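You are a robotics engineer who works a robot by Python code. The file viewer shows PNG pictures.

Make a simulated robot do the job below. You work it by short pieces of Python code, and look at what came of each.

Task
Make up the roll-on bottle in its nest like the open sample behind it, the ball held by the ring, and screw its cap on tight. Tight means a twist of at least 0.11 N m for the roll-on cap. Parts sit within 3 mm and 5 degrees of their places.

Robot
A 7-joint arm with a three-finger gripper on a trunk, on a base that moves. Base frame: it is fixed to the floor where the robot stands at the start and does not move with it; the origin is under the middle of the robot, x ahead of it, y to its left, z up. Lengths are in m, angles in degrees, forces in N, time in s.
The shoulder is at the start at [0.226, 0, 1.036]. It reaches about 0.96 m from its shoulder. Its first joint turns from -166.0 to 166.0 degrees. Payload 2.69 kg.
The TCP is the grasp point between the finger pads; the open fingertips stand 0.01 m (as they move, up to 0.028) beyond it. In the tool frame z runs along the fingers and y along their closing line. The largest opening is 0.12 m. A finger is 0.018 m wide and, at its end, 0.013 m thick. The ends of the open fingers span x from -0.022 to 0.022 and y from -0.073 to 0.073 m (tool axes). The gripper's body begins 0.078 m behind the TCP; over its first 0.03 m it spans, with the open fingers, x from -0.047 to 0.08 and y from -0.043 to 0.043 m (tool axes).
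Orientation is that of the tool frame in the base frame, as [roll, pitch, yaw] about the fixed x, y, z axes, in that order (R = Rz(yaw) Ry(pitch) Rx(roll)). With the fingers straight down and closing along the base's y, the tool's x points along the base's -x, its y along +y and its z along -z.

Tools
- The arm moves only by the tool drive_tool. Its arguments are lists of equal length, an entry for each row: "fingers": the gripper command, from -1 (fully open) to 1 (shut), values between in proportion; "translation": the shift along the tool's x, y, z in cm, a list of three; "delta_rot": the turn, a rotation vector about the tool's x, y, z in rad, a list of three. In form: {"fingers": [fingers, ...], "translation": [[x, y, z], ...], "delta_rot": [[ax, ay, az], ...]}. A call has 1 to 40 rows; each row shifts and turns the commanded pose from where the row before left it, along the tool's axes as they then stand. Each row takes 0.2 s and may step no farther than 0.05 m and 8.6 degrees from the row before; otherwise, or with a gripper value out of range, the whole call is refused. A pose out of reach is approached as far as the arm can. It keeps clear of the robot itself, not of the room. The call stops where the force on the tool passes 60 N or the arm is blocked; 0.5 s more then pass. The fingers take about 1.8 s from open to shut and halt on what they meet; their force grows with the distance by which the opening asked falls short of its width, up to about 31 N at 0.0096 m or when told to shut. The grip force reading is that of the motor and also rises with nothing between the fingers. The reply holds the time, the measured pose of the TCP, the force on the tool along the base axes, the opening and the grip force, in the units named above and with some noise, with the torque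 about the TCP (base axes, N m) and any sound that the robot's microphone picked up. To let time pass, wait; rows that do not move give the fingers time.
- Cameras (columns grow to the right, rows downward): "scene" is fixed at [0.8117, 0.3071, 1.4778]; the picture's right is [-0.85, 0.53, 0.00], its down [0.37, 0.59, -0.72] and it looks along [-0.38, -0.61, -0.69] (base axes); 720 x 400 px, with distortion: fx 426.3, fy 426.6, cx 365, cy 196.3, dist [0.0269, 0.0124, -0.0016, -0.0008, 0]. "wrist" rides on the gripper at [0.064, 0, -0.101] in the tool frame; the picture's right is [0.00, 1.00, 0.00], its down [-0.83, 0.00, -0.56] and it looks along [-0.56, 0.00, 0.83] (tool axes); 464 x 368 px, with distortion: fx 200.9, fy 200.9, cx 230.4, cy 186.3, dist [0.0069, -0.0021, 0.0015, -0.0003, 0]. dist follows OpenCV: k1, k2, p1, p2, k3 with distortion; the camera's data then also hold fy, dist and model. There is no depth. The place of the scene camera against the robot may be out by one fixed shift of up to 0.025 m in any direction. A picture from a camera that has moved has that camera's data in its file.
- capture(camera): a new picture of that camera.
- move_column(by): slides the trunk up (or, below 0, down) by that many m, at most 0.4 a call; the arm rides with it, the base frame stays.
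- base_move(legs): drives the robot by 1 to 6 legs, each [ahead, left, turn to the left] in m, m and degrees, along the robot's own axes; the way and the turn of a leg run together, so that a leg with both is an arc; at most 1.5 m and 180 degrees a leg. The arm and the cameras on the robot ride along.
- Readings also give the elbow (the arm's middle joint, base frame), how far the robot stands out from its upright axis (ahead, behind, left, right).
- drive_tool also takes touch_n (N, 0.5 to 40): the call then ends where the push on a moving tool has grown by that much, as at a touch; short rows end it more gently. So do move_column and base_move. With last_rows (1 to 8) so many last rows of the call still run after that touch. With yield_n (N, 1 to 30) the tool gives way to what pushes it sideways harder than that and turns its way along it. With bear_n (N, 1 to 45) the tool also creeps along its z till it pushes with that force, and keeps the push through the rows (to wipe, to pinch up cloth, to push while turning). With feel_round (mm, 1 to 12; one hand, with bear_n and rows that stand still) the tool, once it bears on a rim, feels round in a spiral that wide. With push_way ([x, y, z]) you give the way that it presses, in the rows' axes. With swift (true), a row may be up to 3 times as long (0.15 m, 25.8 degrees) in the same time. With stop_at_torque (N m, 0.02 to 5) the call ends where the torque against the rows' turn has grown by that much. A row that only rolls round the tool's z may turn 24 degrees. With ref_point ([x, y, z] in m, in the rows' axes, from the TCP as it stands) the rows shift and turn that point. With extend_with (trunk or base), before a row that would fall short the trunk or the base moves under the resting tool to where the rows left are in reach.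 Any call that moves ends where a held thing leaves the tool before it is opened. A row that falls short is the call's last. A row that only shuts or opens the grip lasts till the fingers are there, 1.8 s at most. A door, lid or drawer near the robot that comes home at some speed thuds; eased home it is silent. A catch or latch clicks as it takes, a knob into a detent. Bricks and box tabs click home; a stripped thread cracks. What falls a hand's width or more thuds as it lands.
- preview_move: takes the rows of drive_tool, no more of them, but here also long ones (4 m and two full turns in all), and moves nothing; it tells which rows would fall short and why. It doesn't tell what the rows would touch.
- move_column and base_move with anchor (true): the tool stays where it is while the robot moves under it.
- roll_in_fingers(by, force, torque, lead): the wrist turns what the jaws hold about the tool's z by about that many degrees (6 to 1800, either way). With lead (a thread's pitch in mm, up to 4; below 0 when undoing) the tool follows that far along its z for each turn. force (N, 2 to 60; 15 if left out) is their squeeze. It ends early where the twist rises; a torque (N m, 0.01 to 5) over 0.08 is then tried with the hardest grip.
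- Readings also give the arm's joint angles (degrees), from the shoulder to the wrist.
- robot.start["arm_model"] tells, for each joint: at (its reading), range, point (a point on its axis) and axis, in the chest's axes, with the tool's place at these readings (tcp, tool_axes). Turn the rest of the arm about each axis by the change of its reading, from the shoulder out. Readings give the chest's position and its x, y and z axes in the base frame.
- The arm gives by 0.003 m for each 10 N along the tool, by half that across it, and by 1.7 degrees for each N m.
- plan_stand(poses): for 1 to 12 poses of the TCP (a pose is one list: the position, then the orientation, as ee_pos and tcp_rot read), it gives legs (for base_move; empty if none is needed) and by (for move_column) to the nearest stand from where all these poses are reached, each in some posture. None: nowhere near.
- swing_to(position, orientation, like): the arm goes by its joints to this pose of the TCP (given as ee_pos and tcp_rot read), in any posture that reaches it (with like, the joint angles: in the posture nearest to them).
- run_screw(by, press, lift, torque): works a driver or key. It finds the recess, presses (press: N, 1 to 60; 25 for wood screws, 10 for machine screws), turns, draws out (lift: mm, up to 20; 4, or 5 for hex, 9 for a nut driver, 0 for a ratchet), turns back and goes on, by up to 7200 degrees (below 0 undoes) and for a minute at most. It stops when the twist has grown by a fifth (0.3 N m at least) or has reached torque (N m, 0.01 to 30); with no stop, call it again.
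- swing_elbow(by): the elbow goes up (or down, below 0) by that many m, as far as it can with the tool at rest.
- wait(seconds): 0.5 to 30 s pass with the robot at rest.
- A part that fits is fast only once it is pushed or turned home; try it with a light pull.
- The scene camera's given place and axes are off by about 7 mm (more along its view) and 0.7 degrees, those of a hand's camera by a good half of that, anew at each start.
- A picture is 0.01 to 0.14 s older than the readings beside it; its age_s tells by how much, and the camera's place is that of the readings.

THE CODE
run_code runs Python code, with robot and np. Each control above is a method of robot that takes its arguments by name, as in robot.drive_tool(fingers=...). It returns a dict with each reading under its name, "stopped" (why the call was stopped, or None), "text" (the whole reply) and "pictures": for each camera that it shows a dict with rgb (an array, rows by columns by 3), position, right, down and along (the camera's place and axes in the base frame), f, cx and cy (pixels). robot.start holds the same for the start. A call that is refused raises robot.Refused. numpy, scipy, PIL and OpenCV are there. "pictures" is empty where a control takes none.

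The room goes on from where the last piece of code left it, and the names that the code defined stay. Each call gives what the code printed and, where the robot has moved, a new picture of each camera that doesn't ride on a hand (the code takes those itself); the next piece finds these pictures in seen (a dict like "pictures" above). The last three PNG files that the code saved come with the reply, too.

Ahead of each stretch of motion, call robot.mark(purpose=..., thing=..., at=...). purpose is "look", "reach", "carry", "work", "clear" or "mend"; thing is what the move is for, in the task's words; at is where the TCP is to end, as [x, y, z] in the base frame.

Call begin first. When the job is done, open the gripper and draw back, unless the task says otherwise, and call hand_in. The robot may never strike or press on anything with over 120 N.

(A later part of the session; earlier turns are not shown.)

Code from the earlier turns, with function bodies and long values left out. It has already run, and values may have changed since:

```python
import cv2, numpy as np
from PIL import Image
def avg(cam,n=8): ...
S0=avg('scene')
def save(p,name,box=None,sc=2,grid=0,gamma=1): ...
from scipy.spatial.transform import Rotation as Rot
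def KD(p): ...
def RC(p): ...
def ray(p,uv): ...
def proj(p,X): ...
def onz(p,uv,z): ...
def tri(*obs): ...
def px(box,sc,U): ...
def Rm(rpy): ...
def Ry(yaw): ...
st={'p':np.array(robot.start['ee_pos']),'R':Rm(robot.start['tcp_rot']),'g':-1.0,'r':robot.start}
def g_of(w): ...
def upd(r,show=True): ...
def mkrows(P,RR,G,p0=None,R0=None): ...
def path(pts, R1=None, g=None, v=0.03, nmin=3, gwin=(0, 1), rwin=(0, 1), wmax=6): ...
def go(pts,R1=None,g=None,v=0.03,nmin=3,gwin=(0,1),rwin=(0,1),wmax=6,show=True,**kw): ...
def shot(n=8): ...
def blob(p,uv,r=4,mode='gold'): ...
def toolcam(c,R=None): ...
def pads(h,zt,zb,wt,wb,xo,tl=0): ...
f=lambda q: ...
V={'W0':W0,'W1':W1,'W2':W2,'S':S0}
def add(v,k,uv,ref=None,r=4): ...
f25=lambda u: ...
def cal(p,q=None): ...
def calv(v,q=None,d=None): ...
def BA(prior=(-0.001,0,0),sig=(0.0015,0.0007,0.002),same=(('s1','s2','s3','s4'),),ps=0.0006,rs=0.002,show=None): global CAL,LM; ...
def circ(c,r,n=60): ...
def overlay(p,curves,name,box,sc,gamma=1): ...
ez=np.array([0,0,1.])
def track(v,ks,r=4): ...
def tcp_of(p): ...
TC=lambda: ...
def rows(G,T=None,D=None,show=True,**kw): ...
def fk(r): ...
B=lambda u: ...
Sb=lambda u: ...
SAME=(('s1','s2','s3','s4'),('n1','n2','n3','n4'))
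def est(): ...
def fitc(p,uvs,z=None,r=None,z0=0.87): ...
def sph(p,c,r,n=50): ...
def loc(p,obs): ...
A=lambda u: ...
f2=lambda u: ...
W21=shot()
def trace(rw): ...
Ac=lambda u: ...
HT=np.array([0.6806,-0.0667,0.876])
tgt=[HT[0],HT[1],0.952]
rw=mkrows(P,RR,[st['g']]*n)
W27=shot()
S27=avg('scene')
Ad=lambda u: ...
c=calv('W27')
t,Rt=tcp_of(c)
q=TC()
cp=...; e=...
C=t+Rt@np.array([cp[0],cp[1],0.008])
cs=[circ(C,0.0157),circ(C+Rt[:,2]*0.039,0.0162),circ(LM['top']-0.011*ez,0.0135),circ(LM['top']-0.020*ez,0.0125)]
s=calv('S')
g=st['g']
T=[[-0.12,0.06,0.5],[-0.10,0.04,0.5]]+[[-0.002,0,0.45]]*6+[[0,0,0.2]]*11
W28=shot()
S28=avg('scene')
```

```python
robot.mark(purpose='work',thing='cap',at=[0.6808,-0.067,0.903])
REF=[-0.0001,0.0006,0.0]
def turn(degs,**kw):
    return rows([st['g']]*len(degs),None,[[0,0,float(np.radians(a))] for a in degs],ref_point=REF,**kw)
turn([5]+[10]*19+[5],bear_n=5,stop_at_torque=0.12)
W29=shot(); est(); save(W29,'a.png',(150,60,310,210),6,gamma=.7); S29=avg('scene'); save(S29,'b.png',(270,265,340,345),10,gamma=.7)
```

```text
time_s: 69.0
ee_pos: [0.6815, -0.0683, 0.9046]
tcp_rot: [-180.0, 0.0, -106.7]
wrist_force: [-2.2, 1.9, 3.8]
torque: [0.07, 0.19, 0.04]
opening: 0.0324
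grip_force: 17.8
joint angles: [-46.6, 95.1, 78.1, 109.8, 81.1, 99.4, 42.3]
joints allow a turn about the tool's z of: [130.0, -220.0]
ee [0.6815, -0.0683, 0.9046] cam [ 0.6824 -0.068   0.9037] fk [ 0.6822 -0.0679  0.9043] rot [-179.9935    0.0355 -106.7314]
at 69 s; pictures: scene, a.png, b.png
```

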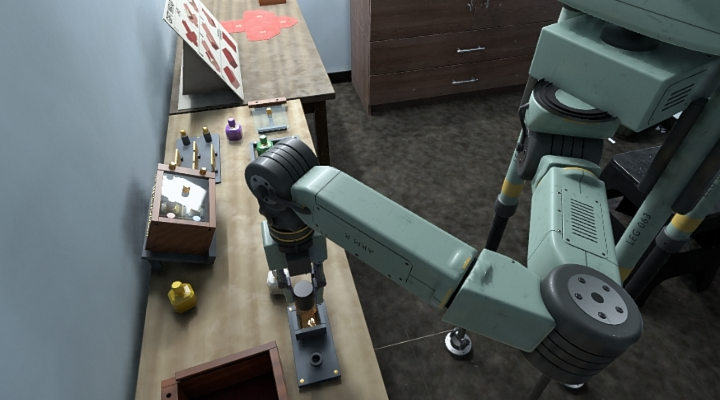

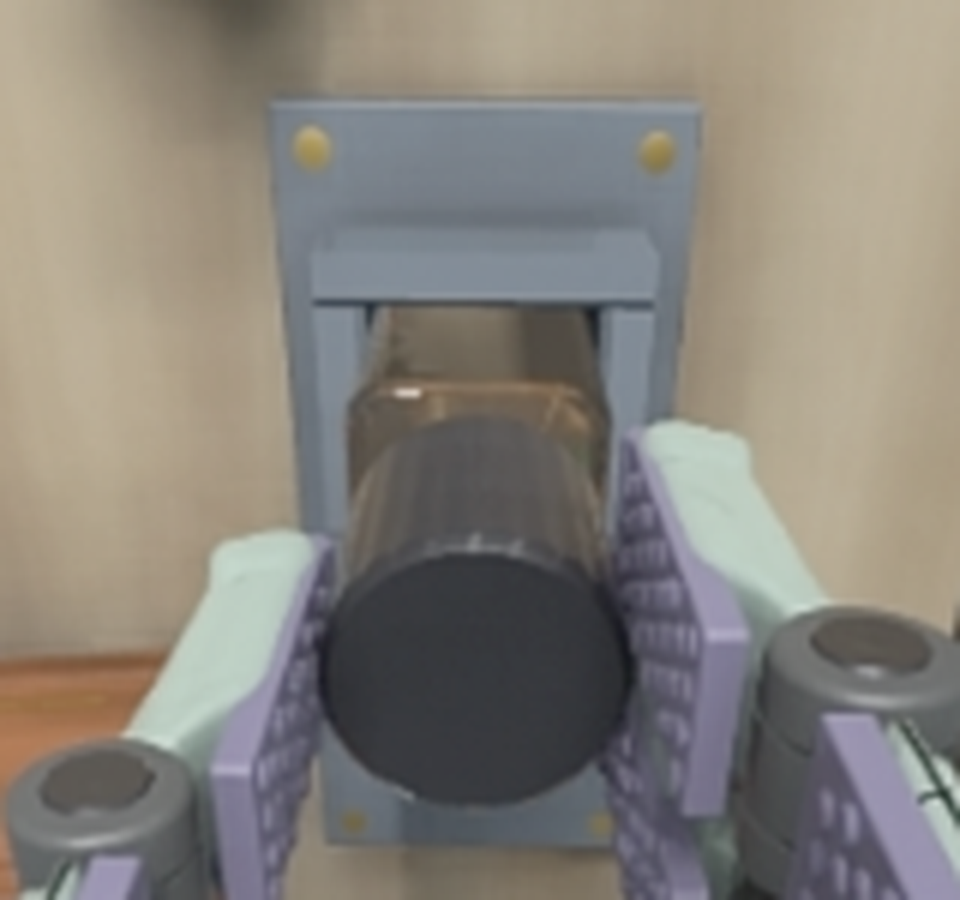

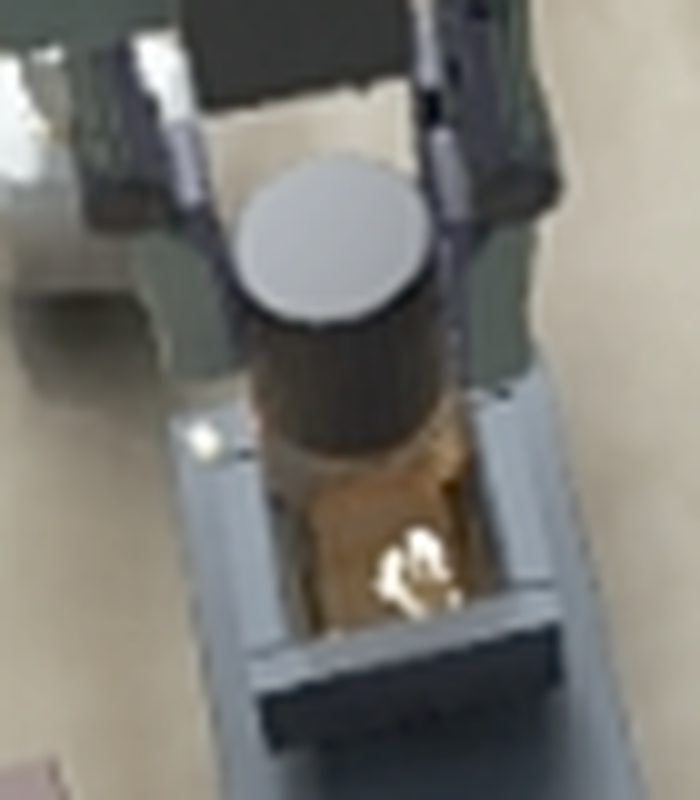

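```python
robot.mark(purpose='work',thing='cap',at=[0.681,-0.0675,0.903])
sh=(100*st['R'].T@np.array([-0.0007,0.0005,0])).tolist()
degs=[4]+[6]*20
rows([st['g']]*len(degs),[sh],[[0,0,float(np.radians(a))] for a in degs],ref_point=REF,bear_n=5,stop_at_torque=0.14)
W30=shot(); est(); save(W30,'a.png',(150,60,310,210),6,gamma=.7); S30=avg('scene'); save(S30,'b.png',(270,265,340,345),10,gamma=.7)
```

```text
time_s: 73.6
ee_pos: [0.6805, -0.0692, 0.9027]
tcp_rot: [-179.9, 0.1, 129.3]
wrist_force: [-0.2, 0.3, 5.1]
torque: [0.02, 0.04, 0.0]
opening: 0.0324
grip_force: 18.1
joint angles: [-45.8, 90.8, 75.2, 110.0, 84.0, 103.7, 165.6]
joints allow a turn about the tool's z of: [0.0, -340.0]
ee [0.6805, -0.0692, 0.9027] cam [ 0.6793 -0.0677  0.9038] fk [ 0.6812 -0.0669  0.9032] rot [-179.9374    0.0221  129.3174]
at 74 s; pictures: scene, a.png, b.png
```

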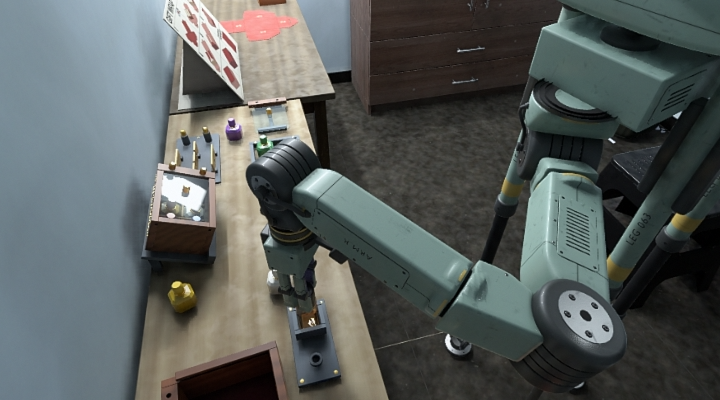

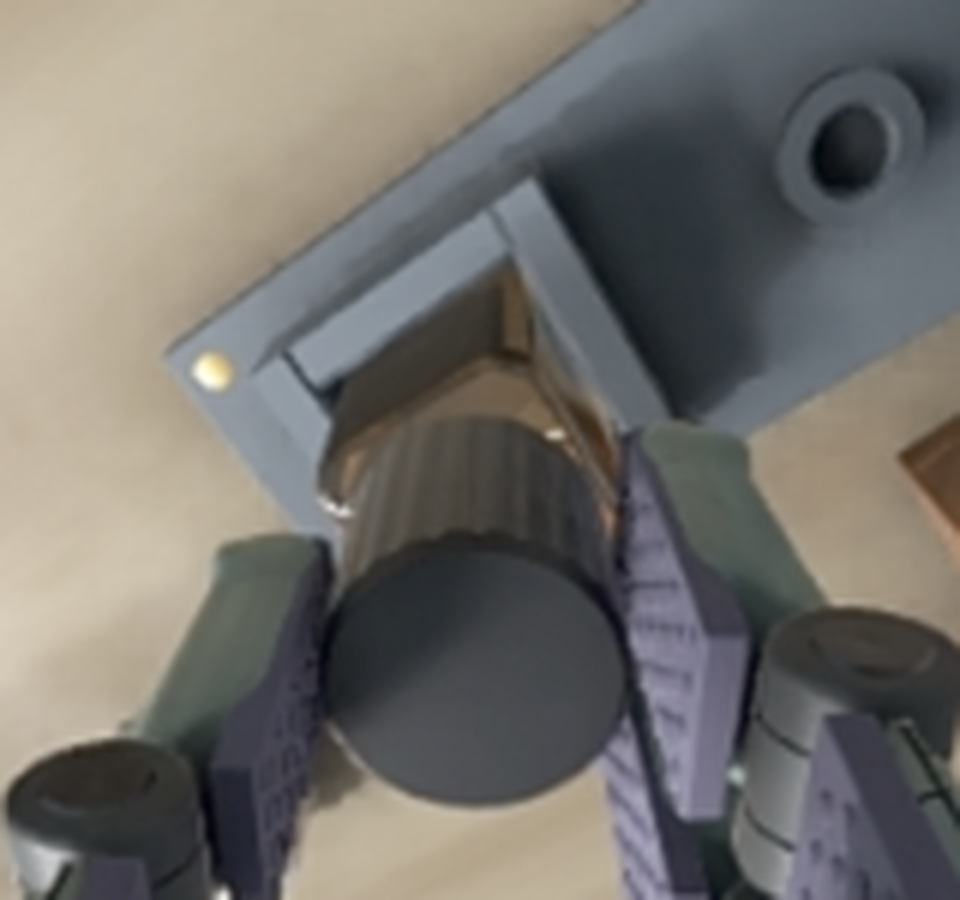

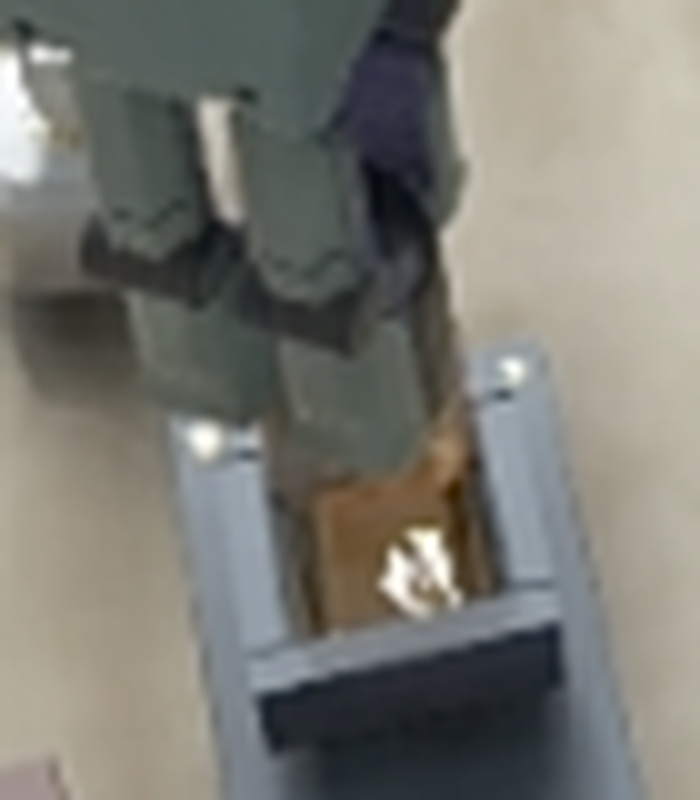

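```python
robot.mark(purpose='work',thing='cap',at=[0.681,-0.0675,0.902])
gh=st['g']; go_=g_of(0.046)
G=[gh,go_]+[go_]*11; T=[[0,0,-0.15]]; D=[[0,0,0]]*2+[[0,0,-float(np.radians(23.5))]]*11
rows(G,T,D)
W31=shot(); est(); q=TC(); q['rgb']=W31['rgb']
overlay(q,[circ([cp[0],cp[1],0.008],0.0157)],'c.png',(165,105,300,215),8,.6)
```

```text
time_s: 76.9
ee_pos: [0.6794, -0.068, 0.9021]
tcp_rot: [-180.0, 0.0, 27.8]
wrist_force: [0.5, -0.2, -0.8]
torque: [-0.02, -0.01, 0.01]
opening: 0.0457
grip_force: 0.0
joint angles: [-48.6, 108.1, 87.0, 110.1, 71.9, 86.5, -89.2]
joints allow a turn about the tool's z of: [260.0, -90.0]
ee [0.6794, -0.068, 0.9021] cam [ 0.6784 -0.0641  0.9028] fk [ 0.6803 -0.0672  0.9022] rot [-179.97      0.0936   27.7597]
at 77 s; pictures: scene, c.png
```

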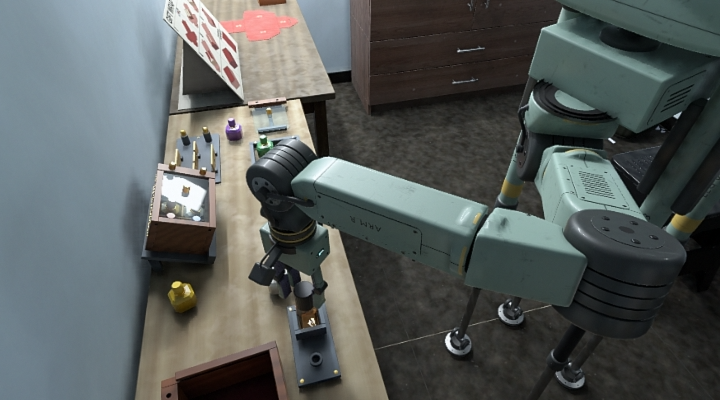

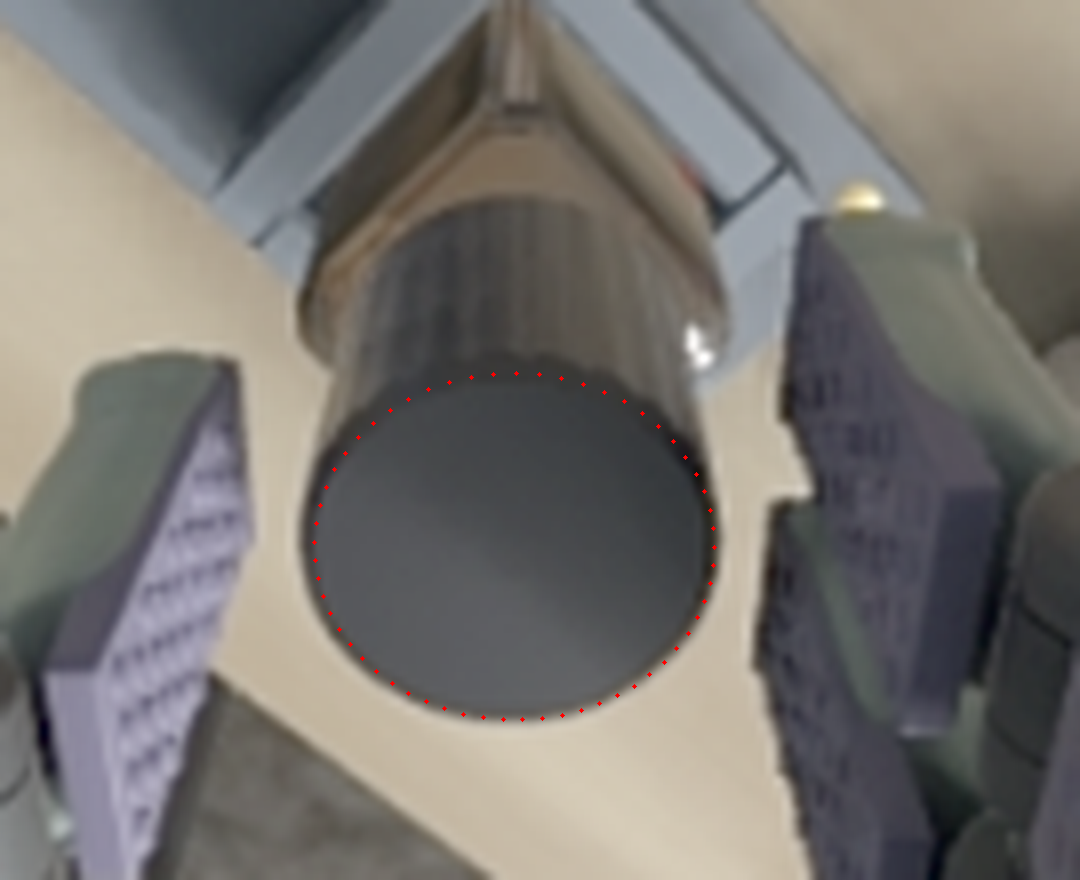

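```python
robot.mark(purpose='work',thing='cap',at=[0.6805,-0.067,0.901])
rows([gh],show=False)
turn([4]+[6.4]*39,bear_n=4,stop_at_torque=0.14)
W32=shot(); est(); save(W32,'a.png',(150,60,310,210),6,gamma=.7); S32=avg('scene'); save(S32,'b.png',(270,265,340,345),10,gamma=.7)
```

```text
time_s: 86.5
ee_pos: [0.6799, -0.0679, 0.9001]
tcp_rot: [179.7, -0.2, 134.1]
wrist_force: [0.6, 0.5, 5.8]
torque: [0.16, -0.03, 0.05]
opening: 0.0322
grip_force: 18.9
joint angles: [-46.2, 92.6, 76.8, 110.3, 83.1, 101.7, 160.9]
joints allow a turn about the tool's z of: [10.0, -340.0]
ee [0.6799, -0.0679, 0.9001] cam [ 0.6779 -0.0678  0.9008] fk [ 0.6799 -0.0673  0.8995] rot [179.7207  -0.1374 134.0114]
at 86 s; pictures: scene, a.png, b.png
```

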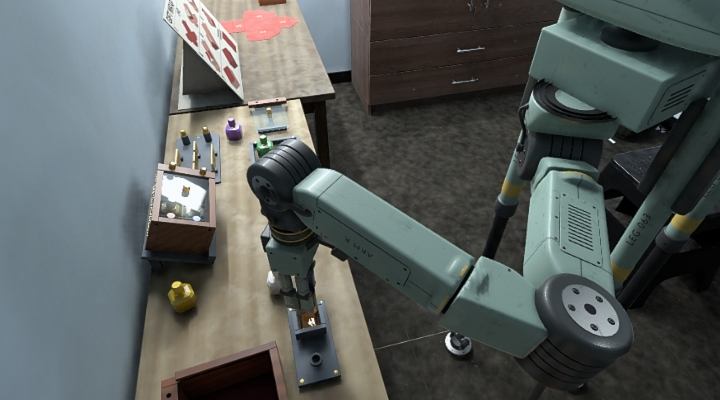

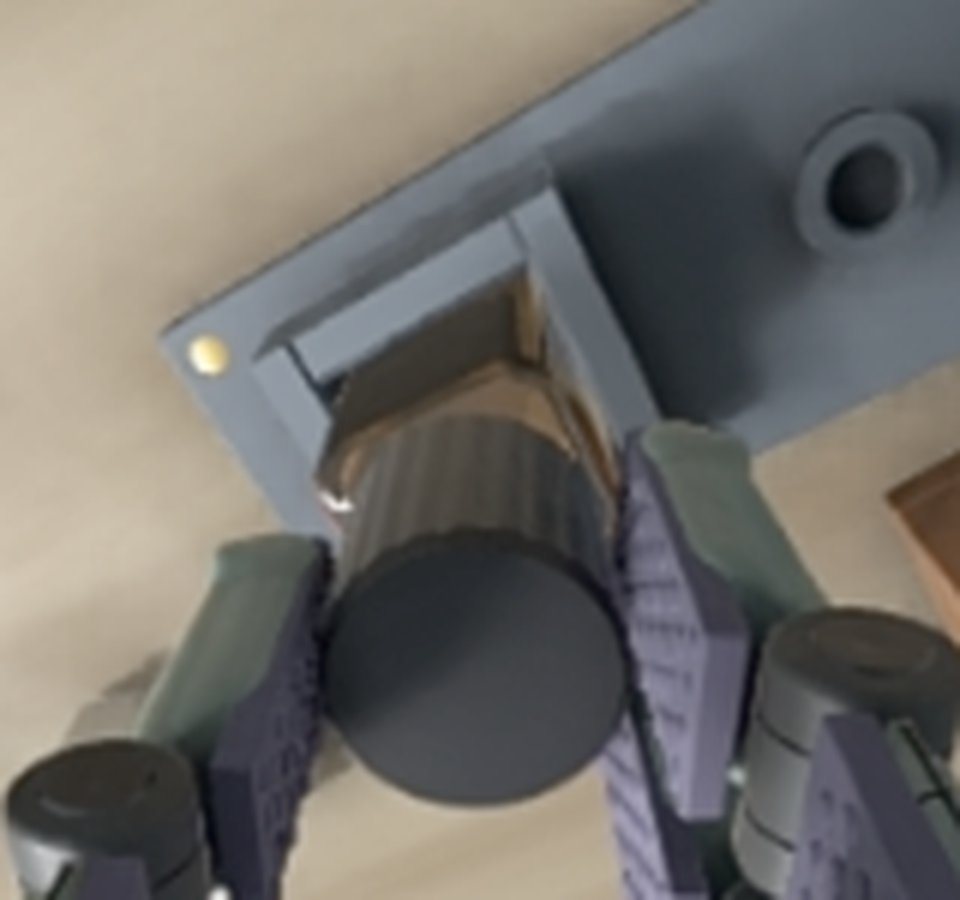

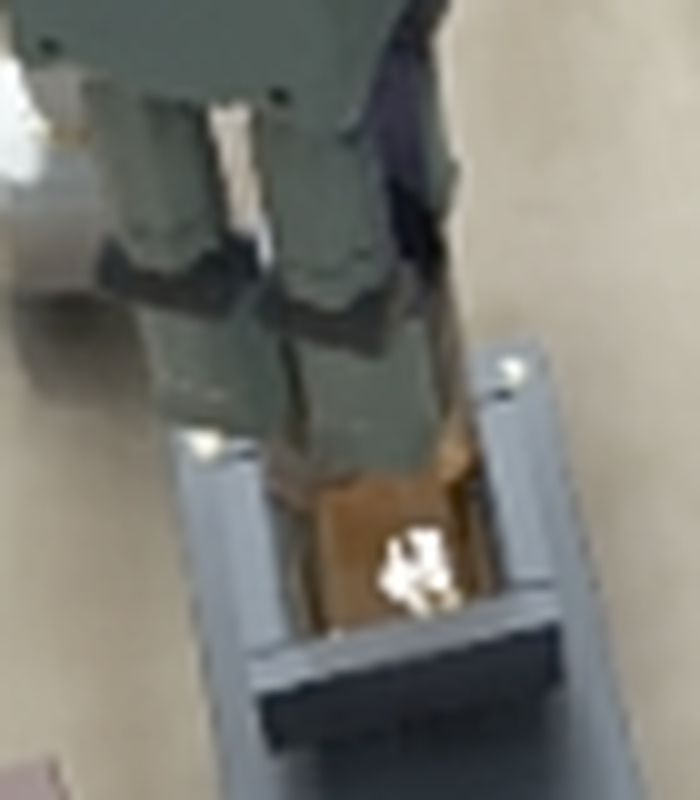

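```python
r=upd(robot.wait(seconds=0.5))
# shoulder height from earlier pictures
c11=calv('W11'); c7=calv('W7')
a0=onz(c7,A((390,293)),0.845); 
for z in (0.842,0.845,0.848,0.851):
    n=np.array([0.956,-0.292,0]); print(z,(onz(c7,A((390,293)),z)-LM['mouth'])@n,(onz(c11,px((50,85),5.5,(350,353)),z)-LM['mouth'])@n, np.linalg.norm(onz(c7,A((221,330)),z)-onz(c7,A((556,330)),z))/2)
M=LM['top']
overlay(c11,[circ([M[0],M[1],z],0.0135) for z in (0.864,0.858,0.852,0.848)],'a.png',(60,125,175,230),9,.8)
```

```text
time_s: 87.0
ee_pos: [0.6799, -0.0679, 0.9001]
tcp_rot: [179.7, -0.2, 134.1]
wrist_force: [0.4, 0.7, 5.4]
mean force: [1.01, 1.6, 4.76]
torque: [0.15, -0.03, 0.03]
opening: 0.0322
grip_force: 18.6
joint angles: [-46.2, 92.6, 76.7, 110.3, 83.1, 101.7, 160.9]
0.842 -0.015949183516840125 -0.01565521778462556 0.01746905444993213
0.845 -0.01680136944265754 -0.01696909367993113 0.017155878579686614
0.848 -0.017653555368474957 -0.018282969575236802 0.0168427027094411
0.851 -0.01850574129429248 -0.019596845470542367 0.016529526839195584
at 87 s; pictures: scene, a.png
```

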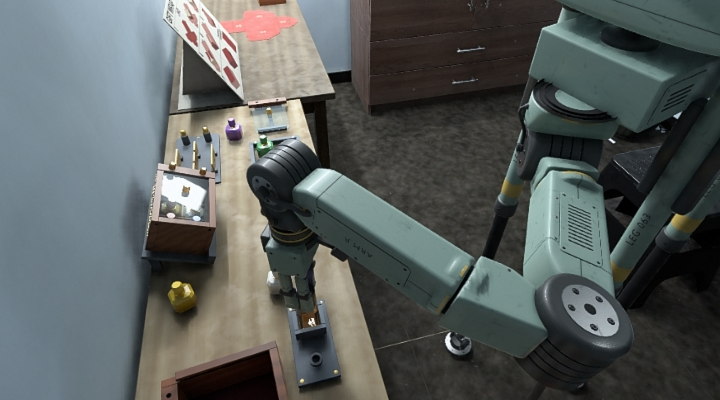

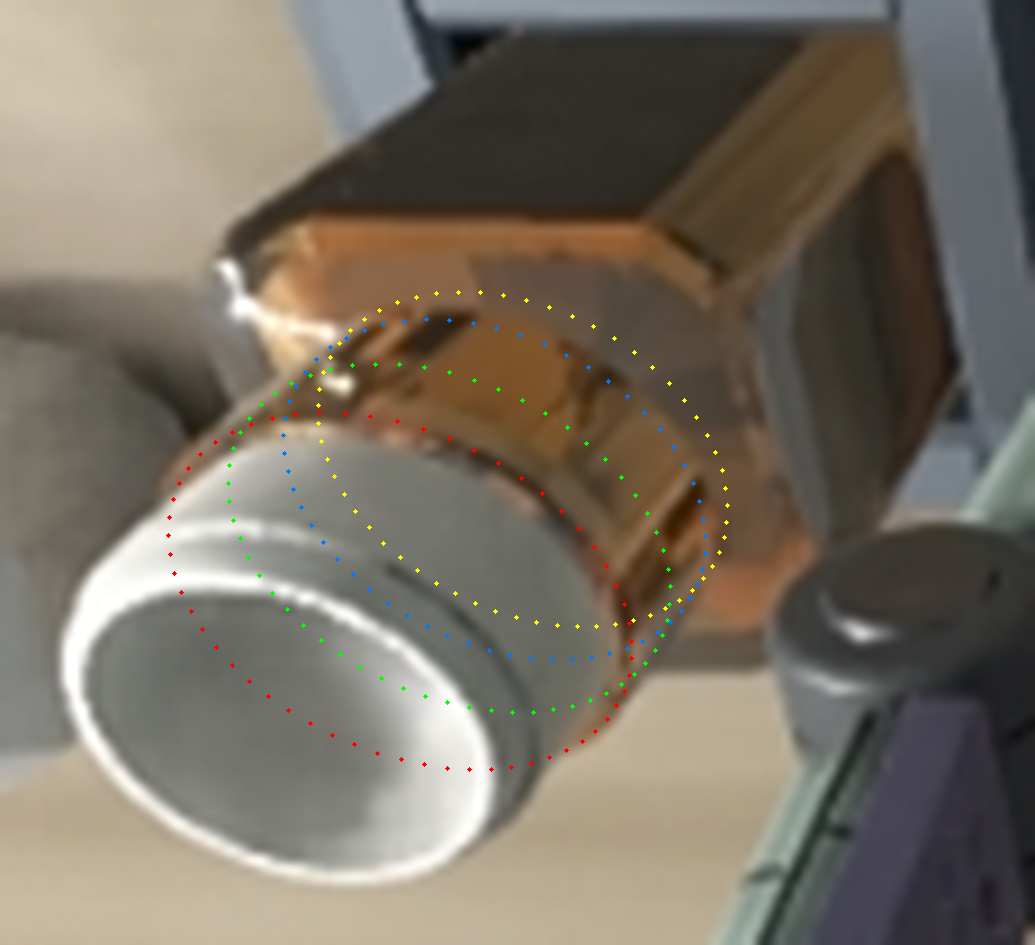

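```python
robot.mark(purpose='work',thing='cap',at=[0.6805,-0.067,0.899])
sh=(100*st['R'].T@np.array([0.0004,0.0005,0.0015])).tolist()
G=[gh,go_]+[go_]*9+[gh]; D=[[0,0,0]]*2+[[0,0,-float(np.radians(23))]]*9
rows(G,[sh],D)
turn([3]+[5.3]*39,bear_n=4,stop_at_torque=0.15)
W33=shot(); est(); save(W33,'a.png',(150,60,310,210),6,gamma=.7); S33=avg('scene'); save(S33,'b.png',(270,265,340,345),10,gamma=.7)
```

```text
time_s: 90.6
ee_pos: [0.6804, -0.068, 0.9001]
tcp_rot: [-179.9, 0.2, -18.9]
wrist_force: [0.1, 0.4, 0.1]
torque: [0.0, 0.0, 0.06]
opening: 0.0322
grip_force: 21.4
joint angles: [-48.4, 109.6, 88.4, 110.0, 70.9, 85.0, -42.2]
joints allow a turn about the tool's z of: [210.0, -130.0]
time_s: 96.7
ee_pos: [0.68, -0.067, 0.8993]
tcp_rot: [179.7, 0.0, -155.6]
wrist_force: [0.8, 1.1, 0.9]
torque: [0.03, -0.01, 0.0]
opening: 0.0322
grip_force: 18.4
joint angles: [-47.5, 98.4, 80.9, 110.3, 79.0, 95.7, 91.6]
joints allow a turn about the tool's z of: [80.0, -270.0]
stopped in row 27: the torque grew by the amount asked; the commanded pose is now the measured one
ee [0.68, -0.067, 0.8993] cam [ 0.6791 -0.0682  0.9   ] fk [ 0.6799 -0.0668  0.8986] rot [ 179.7891    0.0861 -155.6294]
at 97 s; pictures: scene, a.png, b.png
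```

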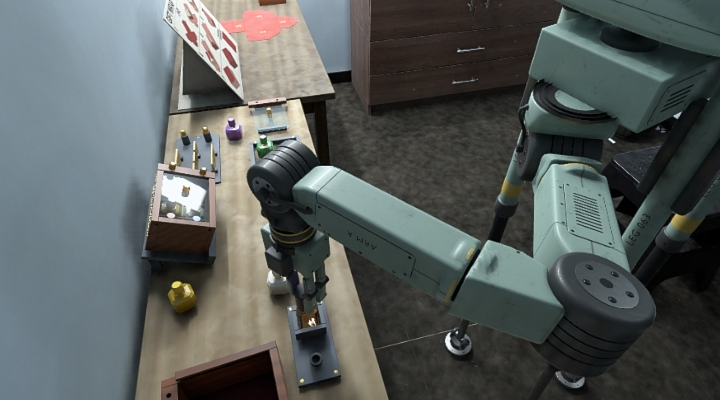

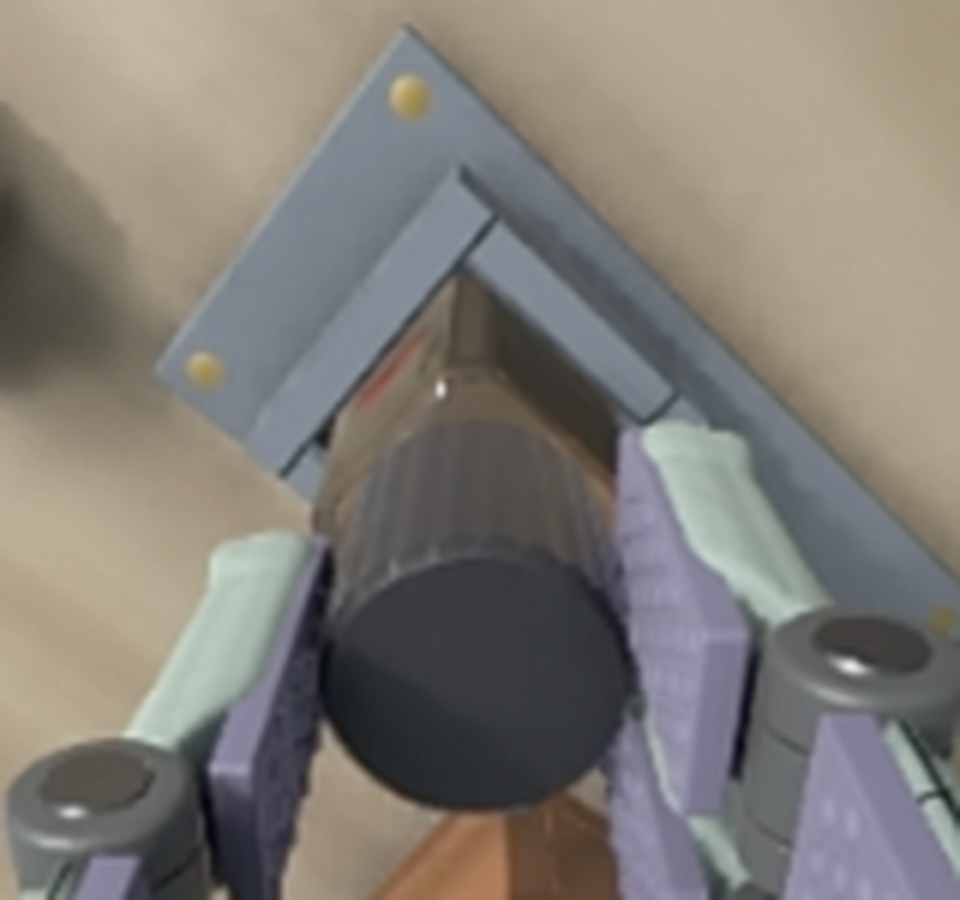

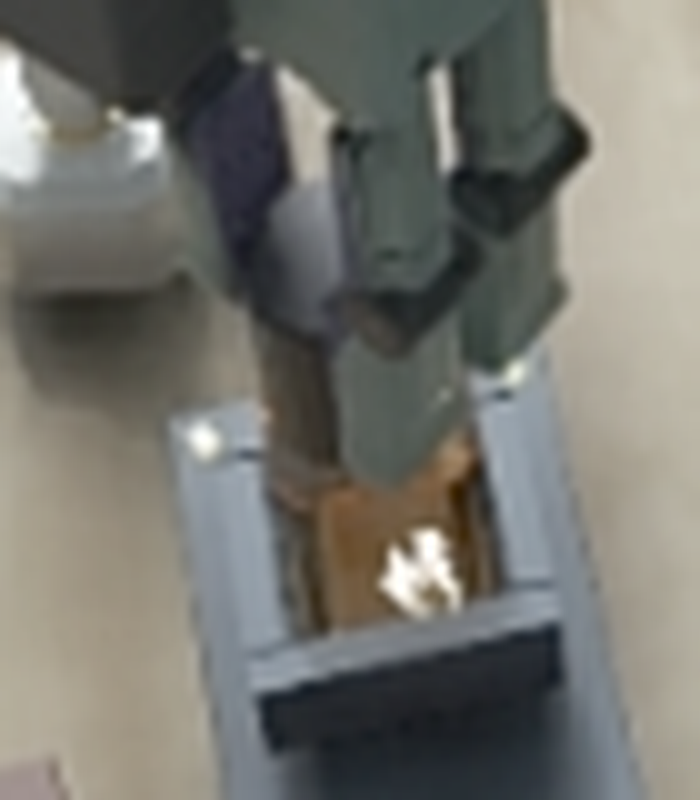

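```python
robot.mark(purpose='work',thing='cap',at=[0.680,-0.067,0.899])
turn([1,1,0,0],stop_at_torque=0.24)
est()
```

```text
time_s: 97.6
ee_pos: [0.6805, -0.0673, 0.8993]
tcp_rot: [179.7, -0.1, -157.0]
wrist_force: [-0.2, 0.1, -0.9]
mean force: [-0.91, 0.7, 0.43]
torque: [0.02, 0.1, 0.19]
opening: 0.0322
grip_force: 18.5
joint angles: [-47.3, 98.4, 80.9, 110.1, 79.0, 95.9, 93.0]
joints allow a turn about the tool's z of: [80.0, -270.0]
ee [0.6805, -0.0673, 0.8993] cam [ 0.6809 -0.0671  0.8995] fk [ 0.6805 -0.0672  0.8989] rot [ 179.6843   -0.0145 -157.0522]
at 98 s; pictures: scene
```

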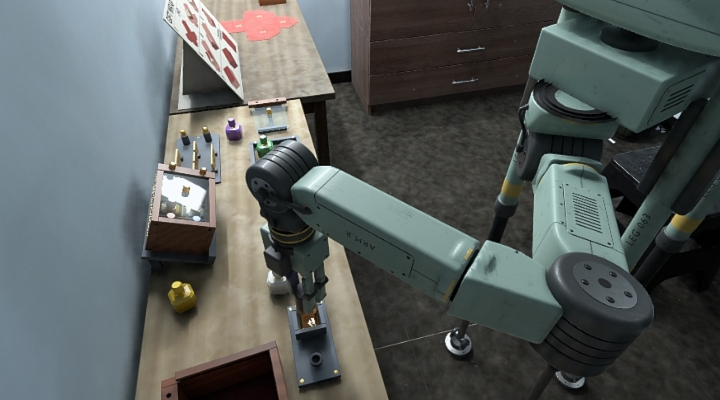

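```python
p=st['p'].copy(); tgt=[0.62,-0.09,1.03]
robot.mark(purpose='clear',thing='cap',at=tgt)
rows([g_of(0.05)],show=False)
go([[p[0],p[1],0.98],[p[0],p[1],1.01],tgt],None,-1.0,v=0.035,gwin=(0.0,0.9),nmin=8)
W34=shot(); save(W34,'w.png',None,2.5); S34=avg('scene'); save(S34,'b.png',(270,265,345,395),8,gamma=.7)
Image.fromarray(np.hstack([S0['rgb'][80:400,130:380],S34['rgb'][80:400,130:380]])).resize((1250,800),Image.LANCZOS).save('a.png')
c=cal(W34); print({k:(proj(c,LM[k])[0]*2.5).round() for k in('sring','red','white','blue','box','top')})
```

```text
time_s: 100.5
ee_pos: [0.6181, -0.0902, 1.0305]
tcp_rot: [179.6, 0.1, -157.6]
wrist_force: [0.5, -0.5, -0.1]
torque: [0.03, 0.02, -0.02]
opening: 0.1197
grip_force: 0.0
joint angles: [-47.2, 108.7, 66.2, 111.3, 63.3, 104.3, 86.3]
joints allow a turn about the tool's z of: [90.0, -260.0]
{'sring': array([-33., -99.]), 'red': array([224., 156.]), 'white': array([394., 326.]), 'blue': array([781., 487.]), 'box': array([581., 499.]), 'top': array([567., 412.])}
at 100 s; pictures: scene, w.png, b.png, a.png
```

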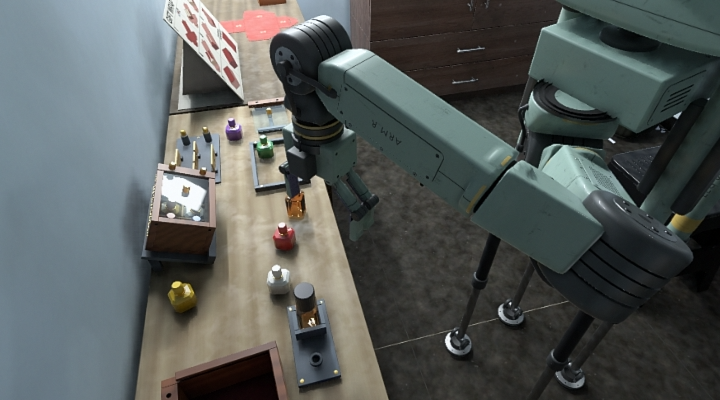

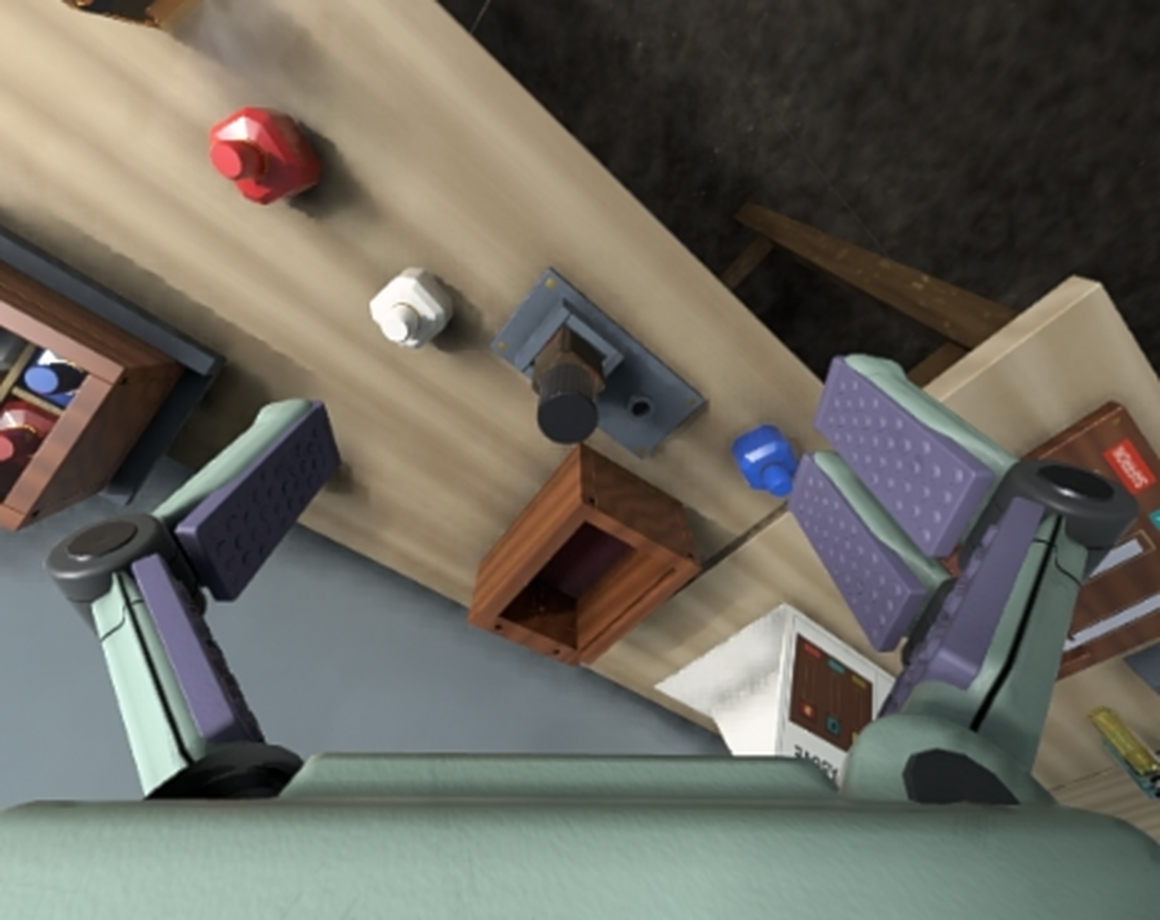

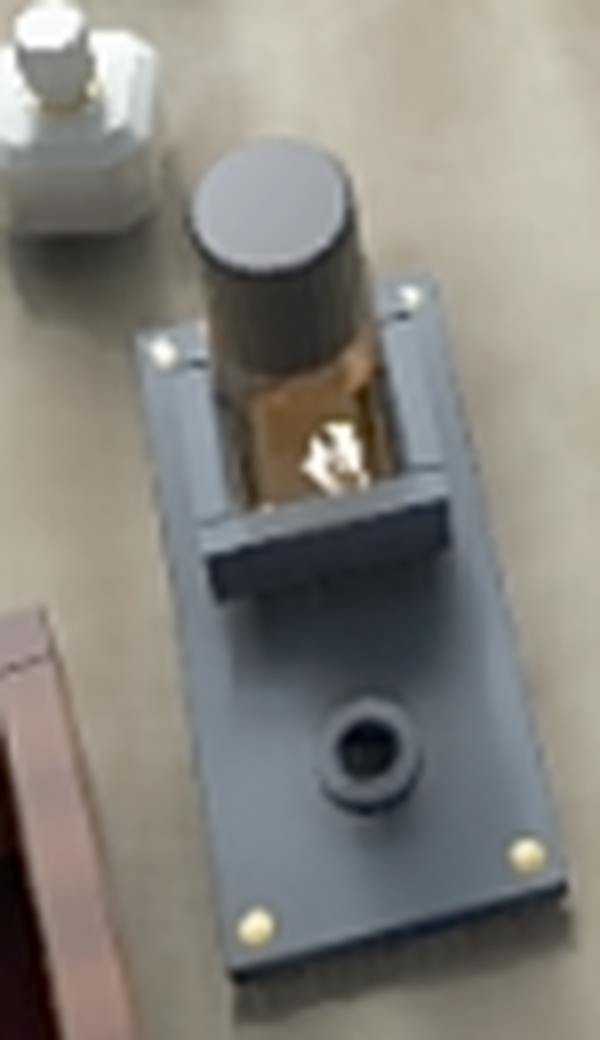

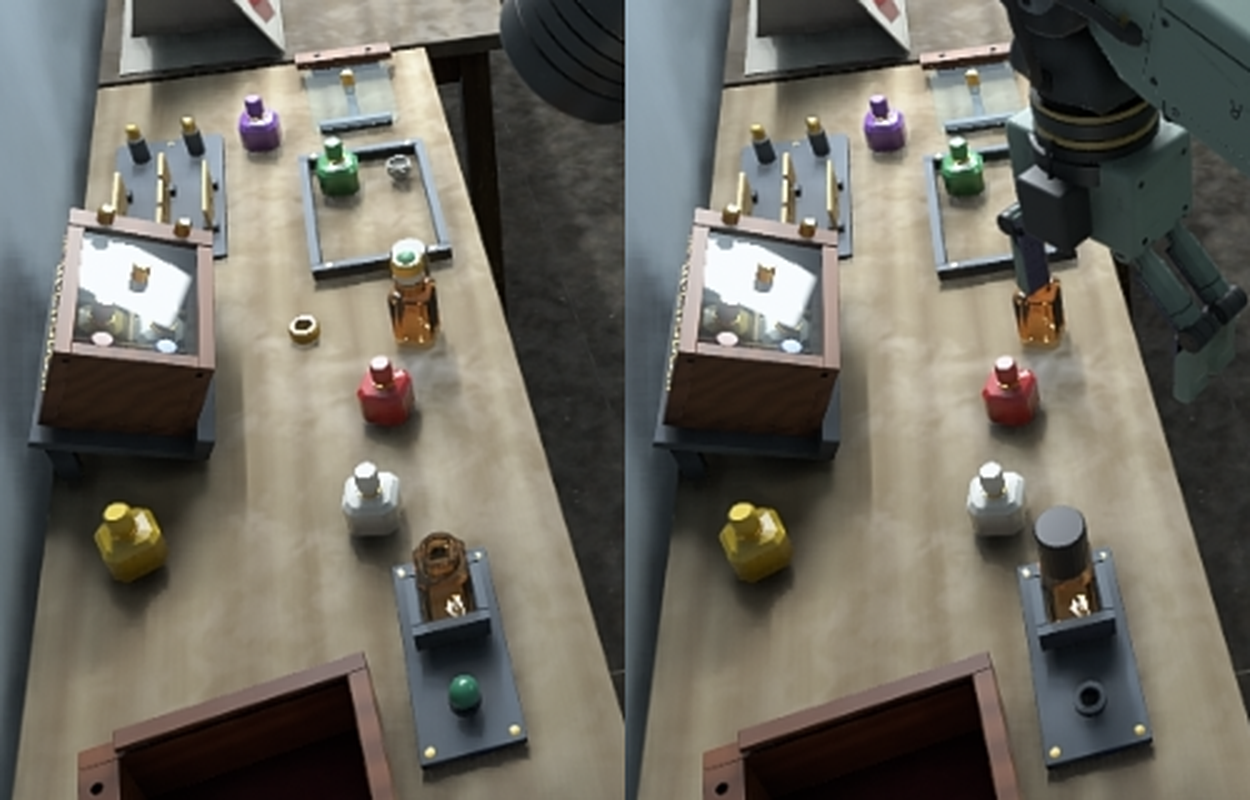

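Request:
hand_in()

```text
Handed in.
```

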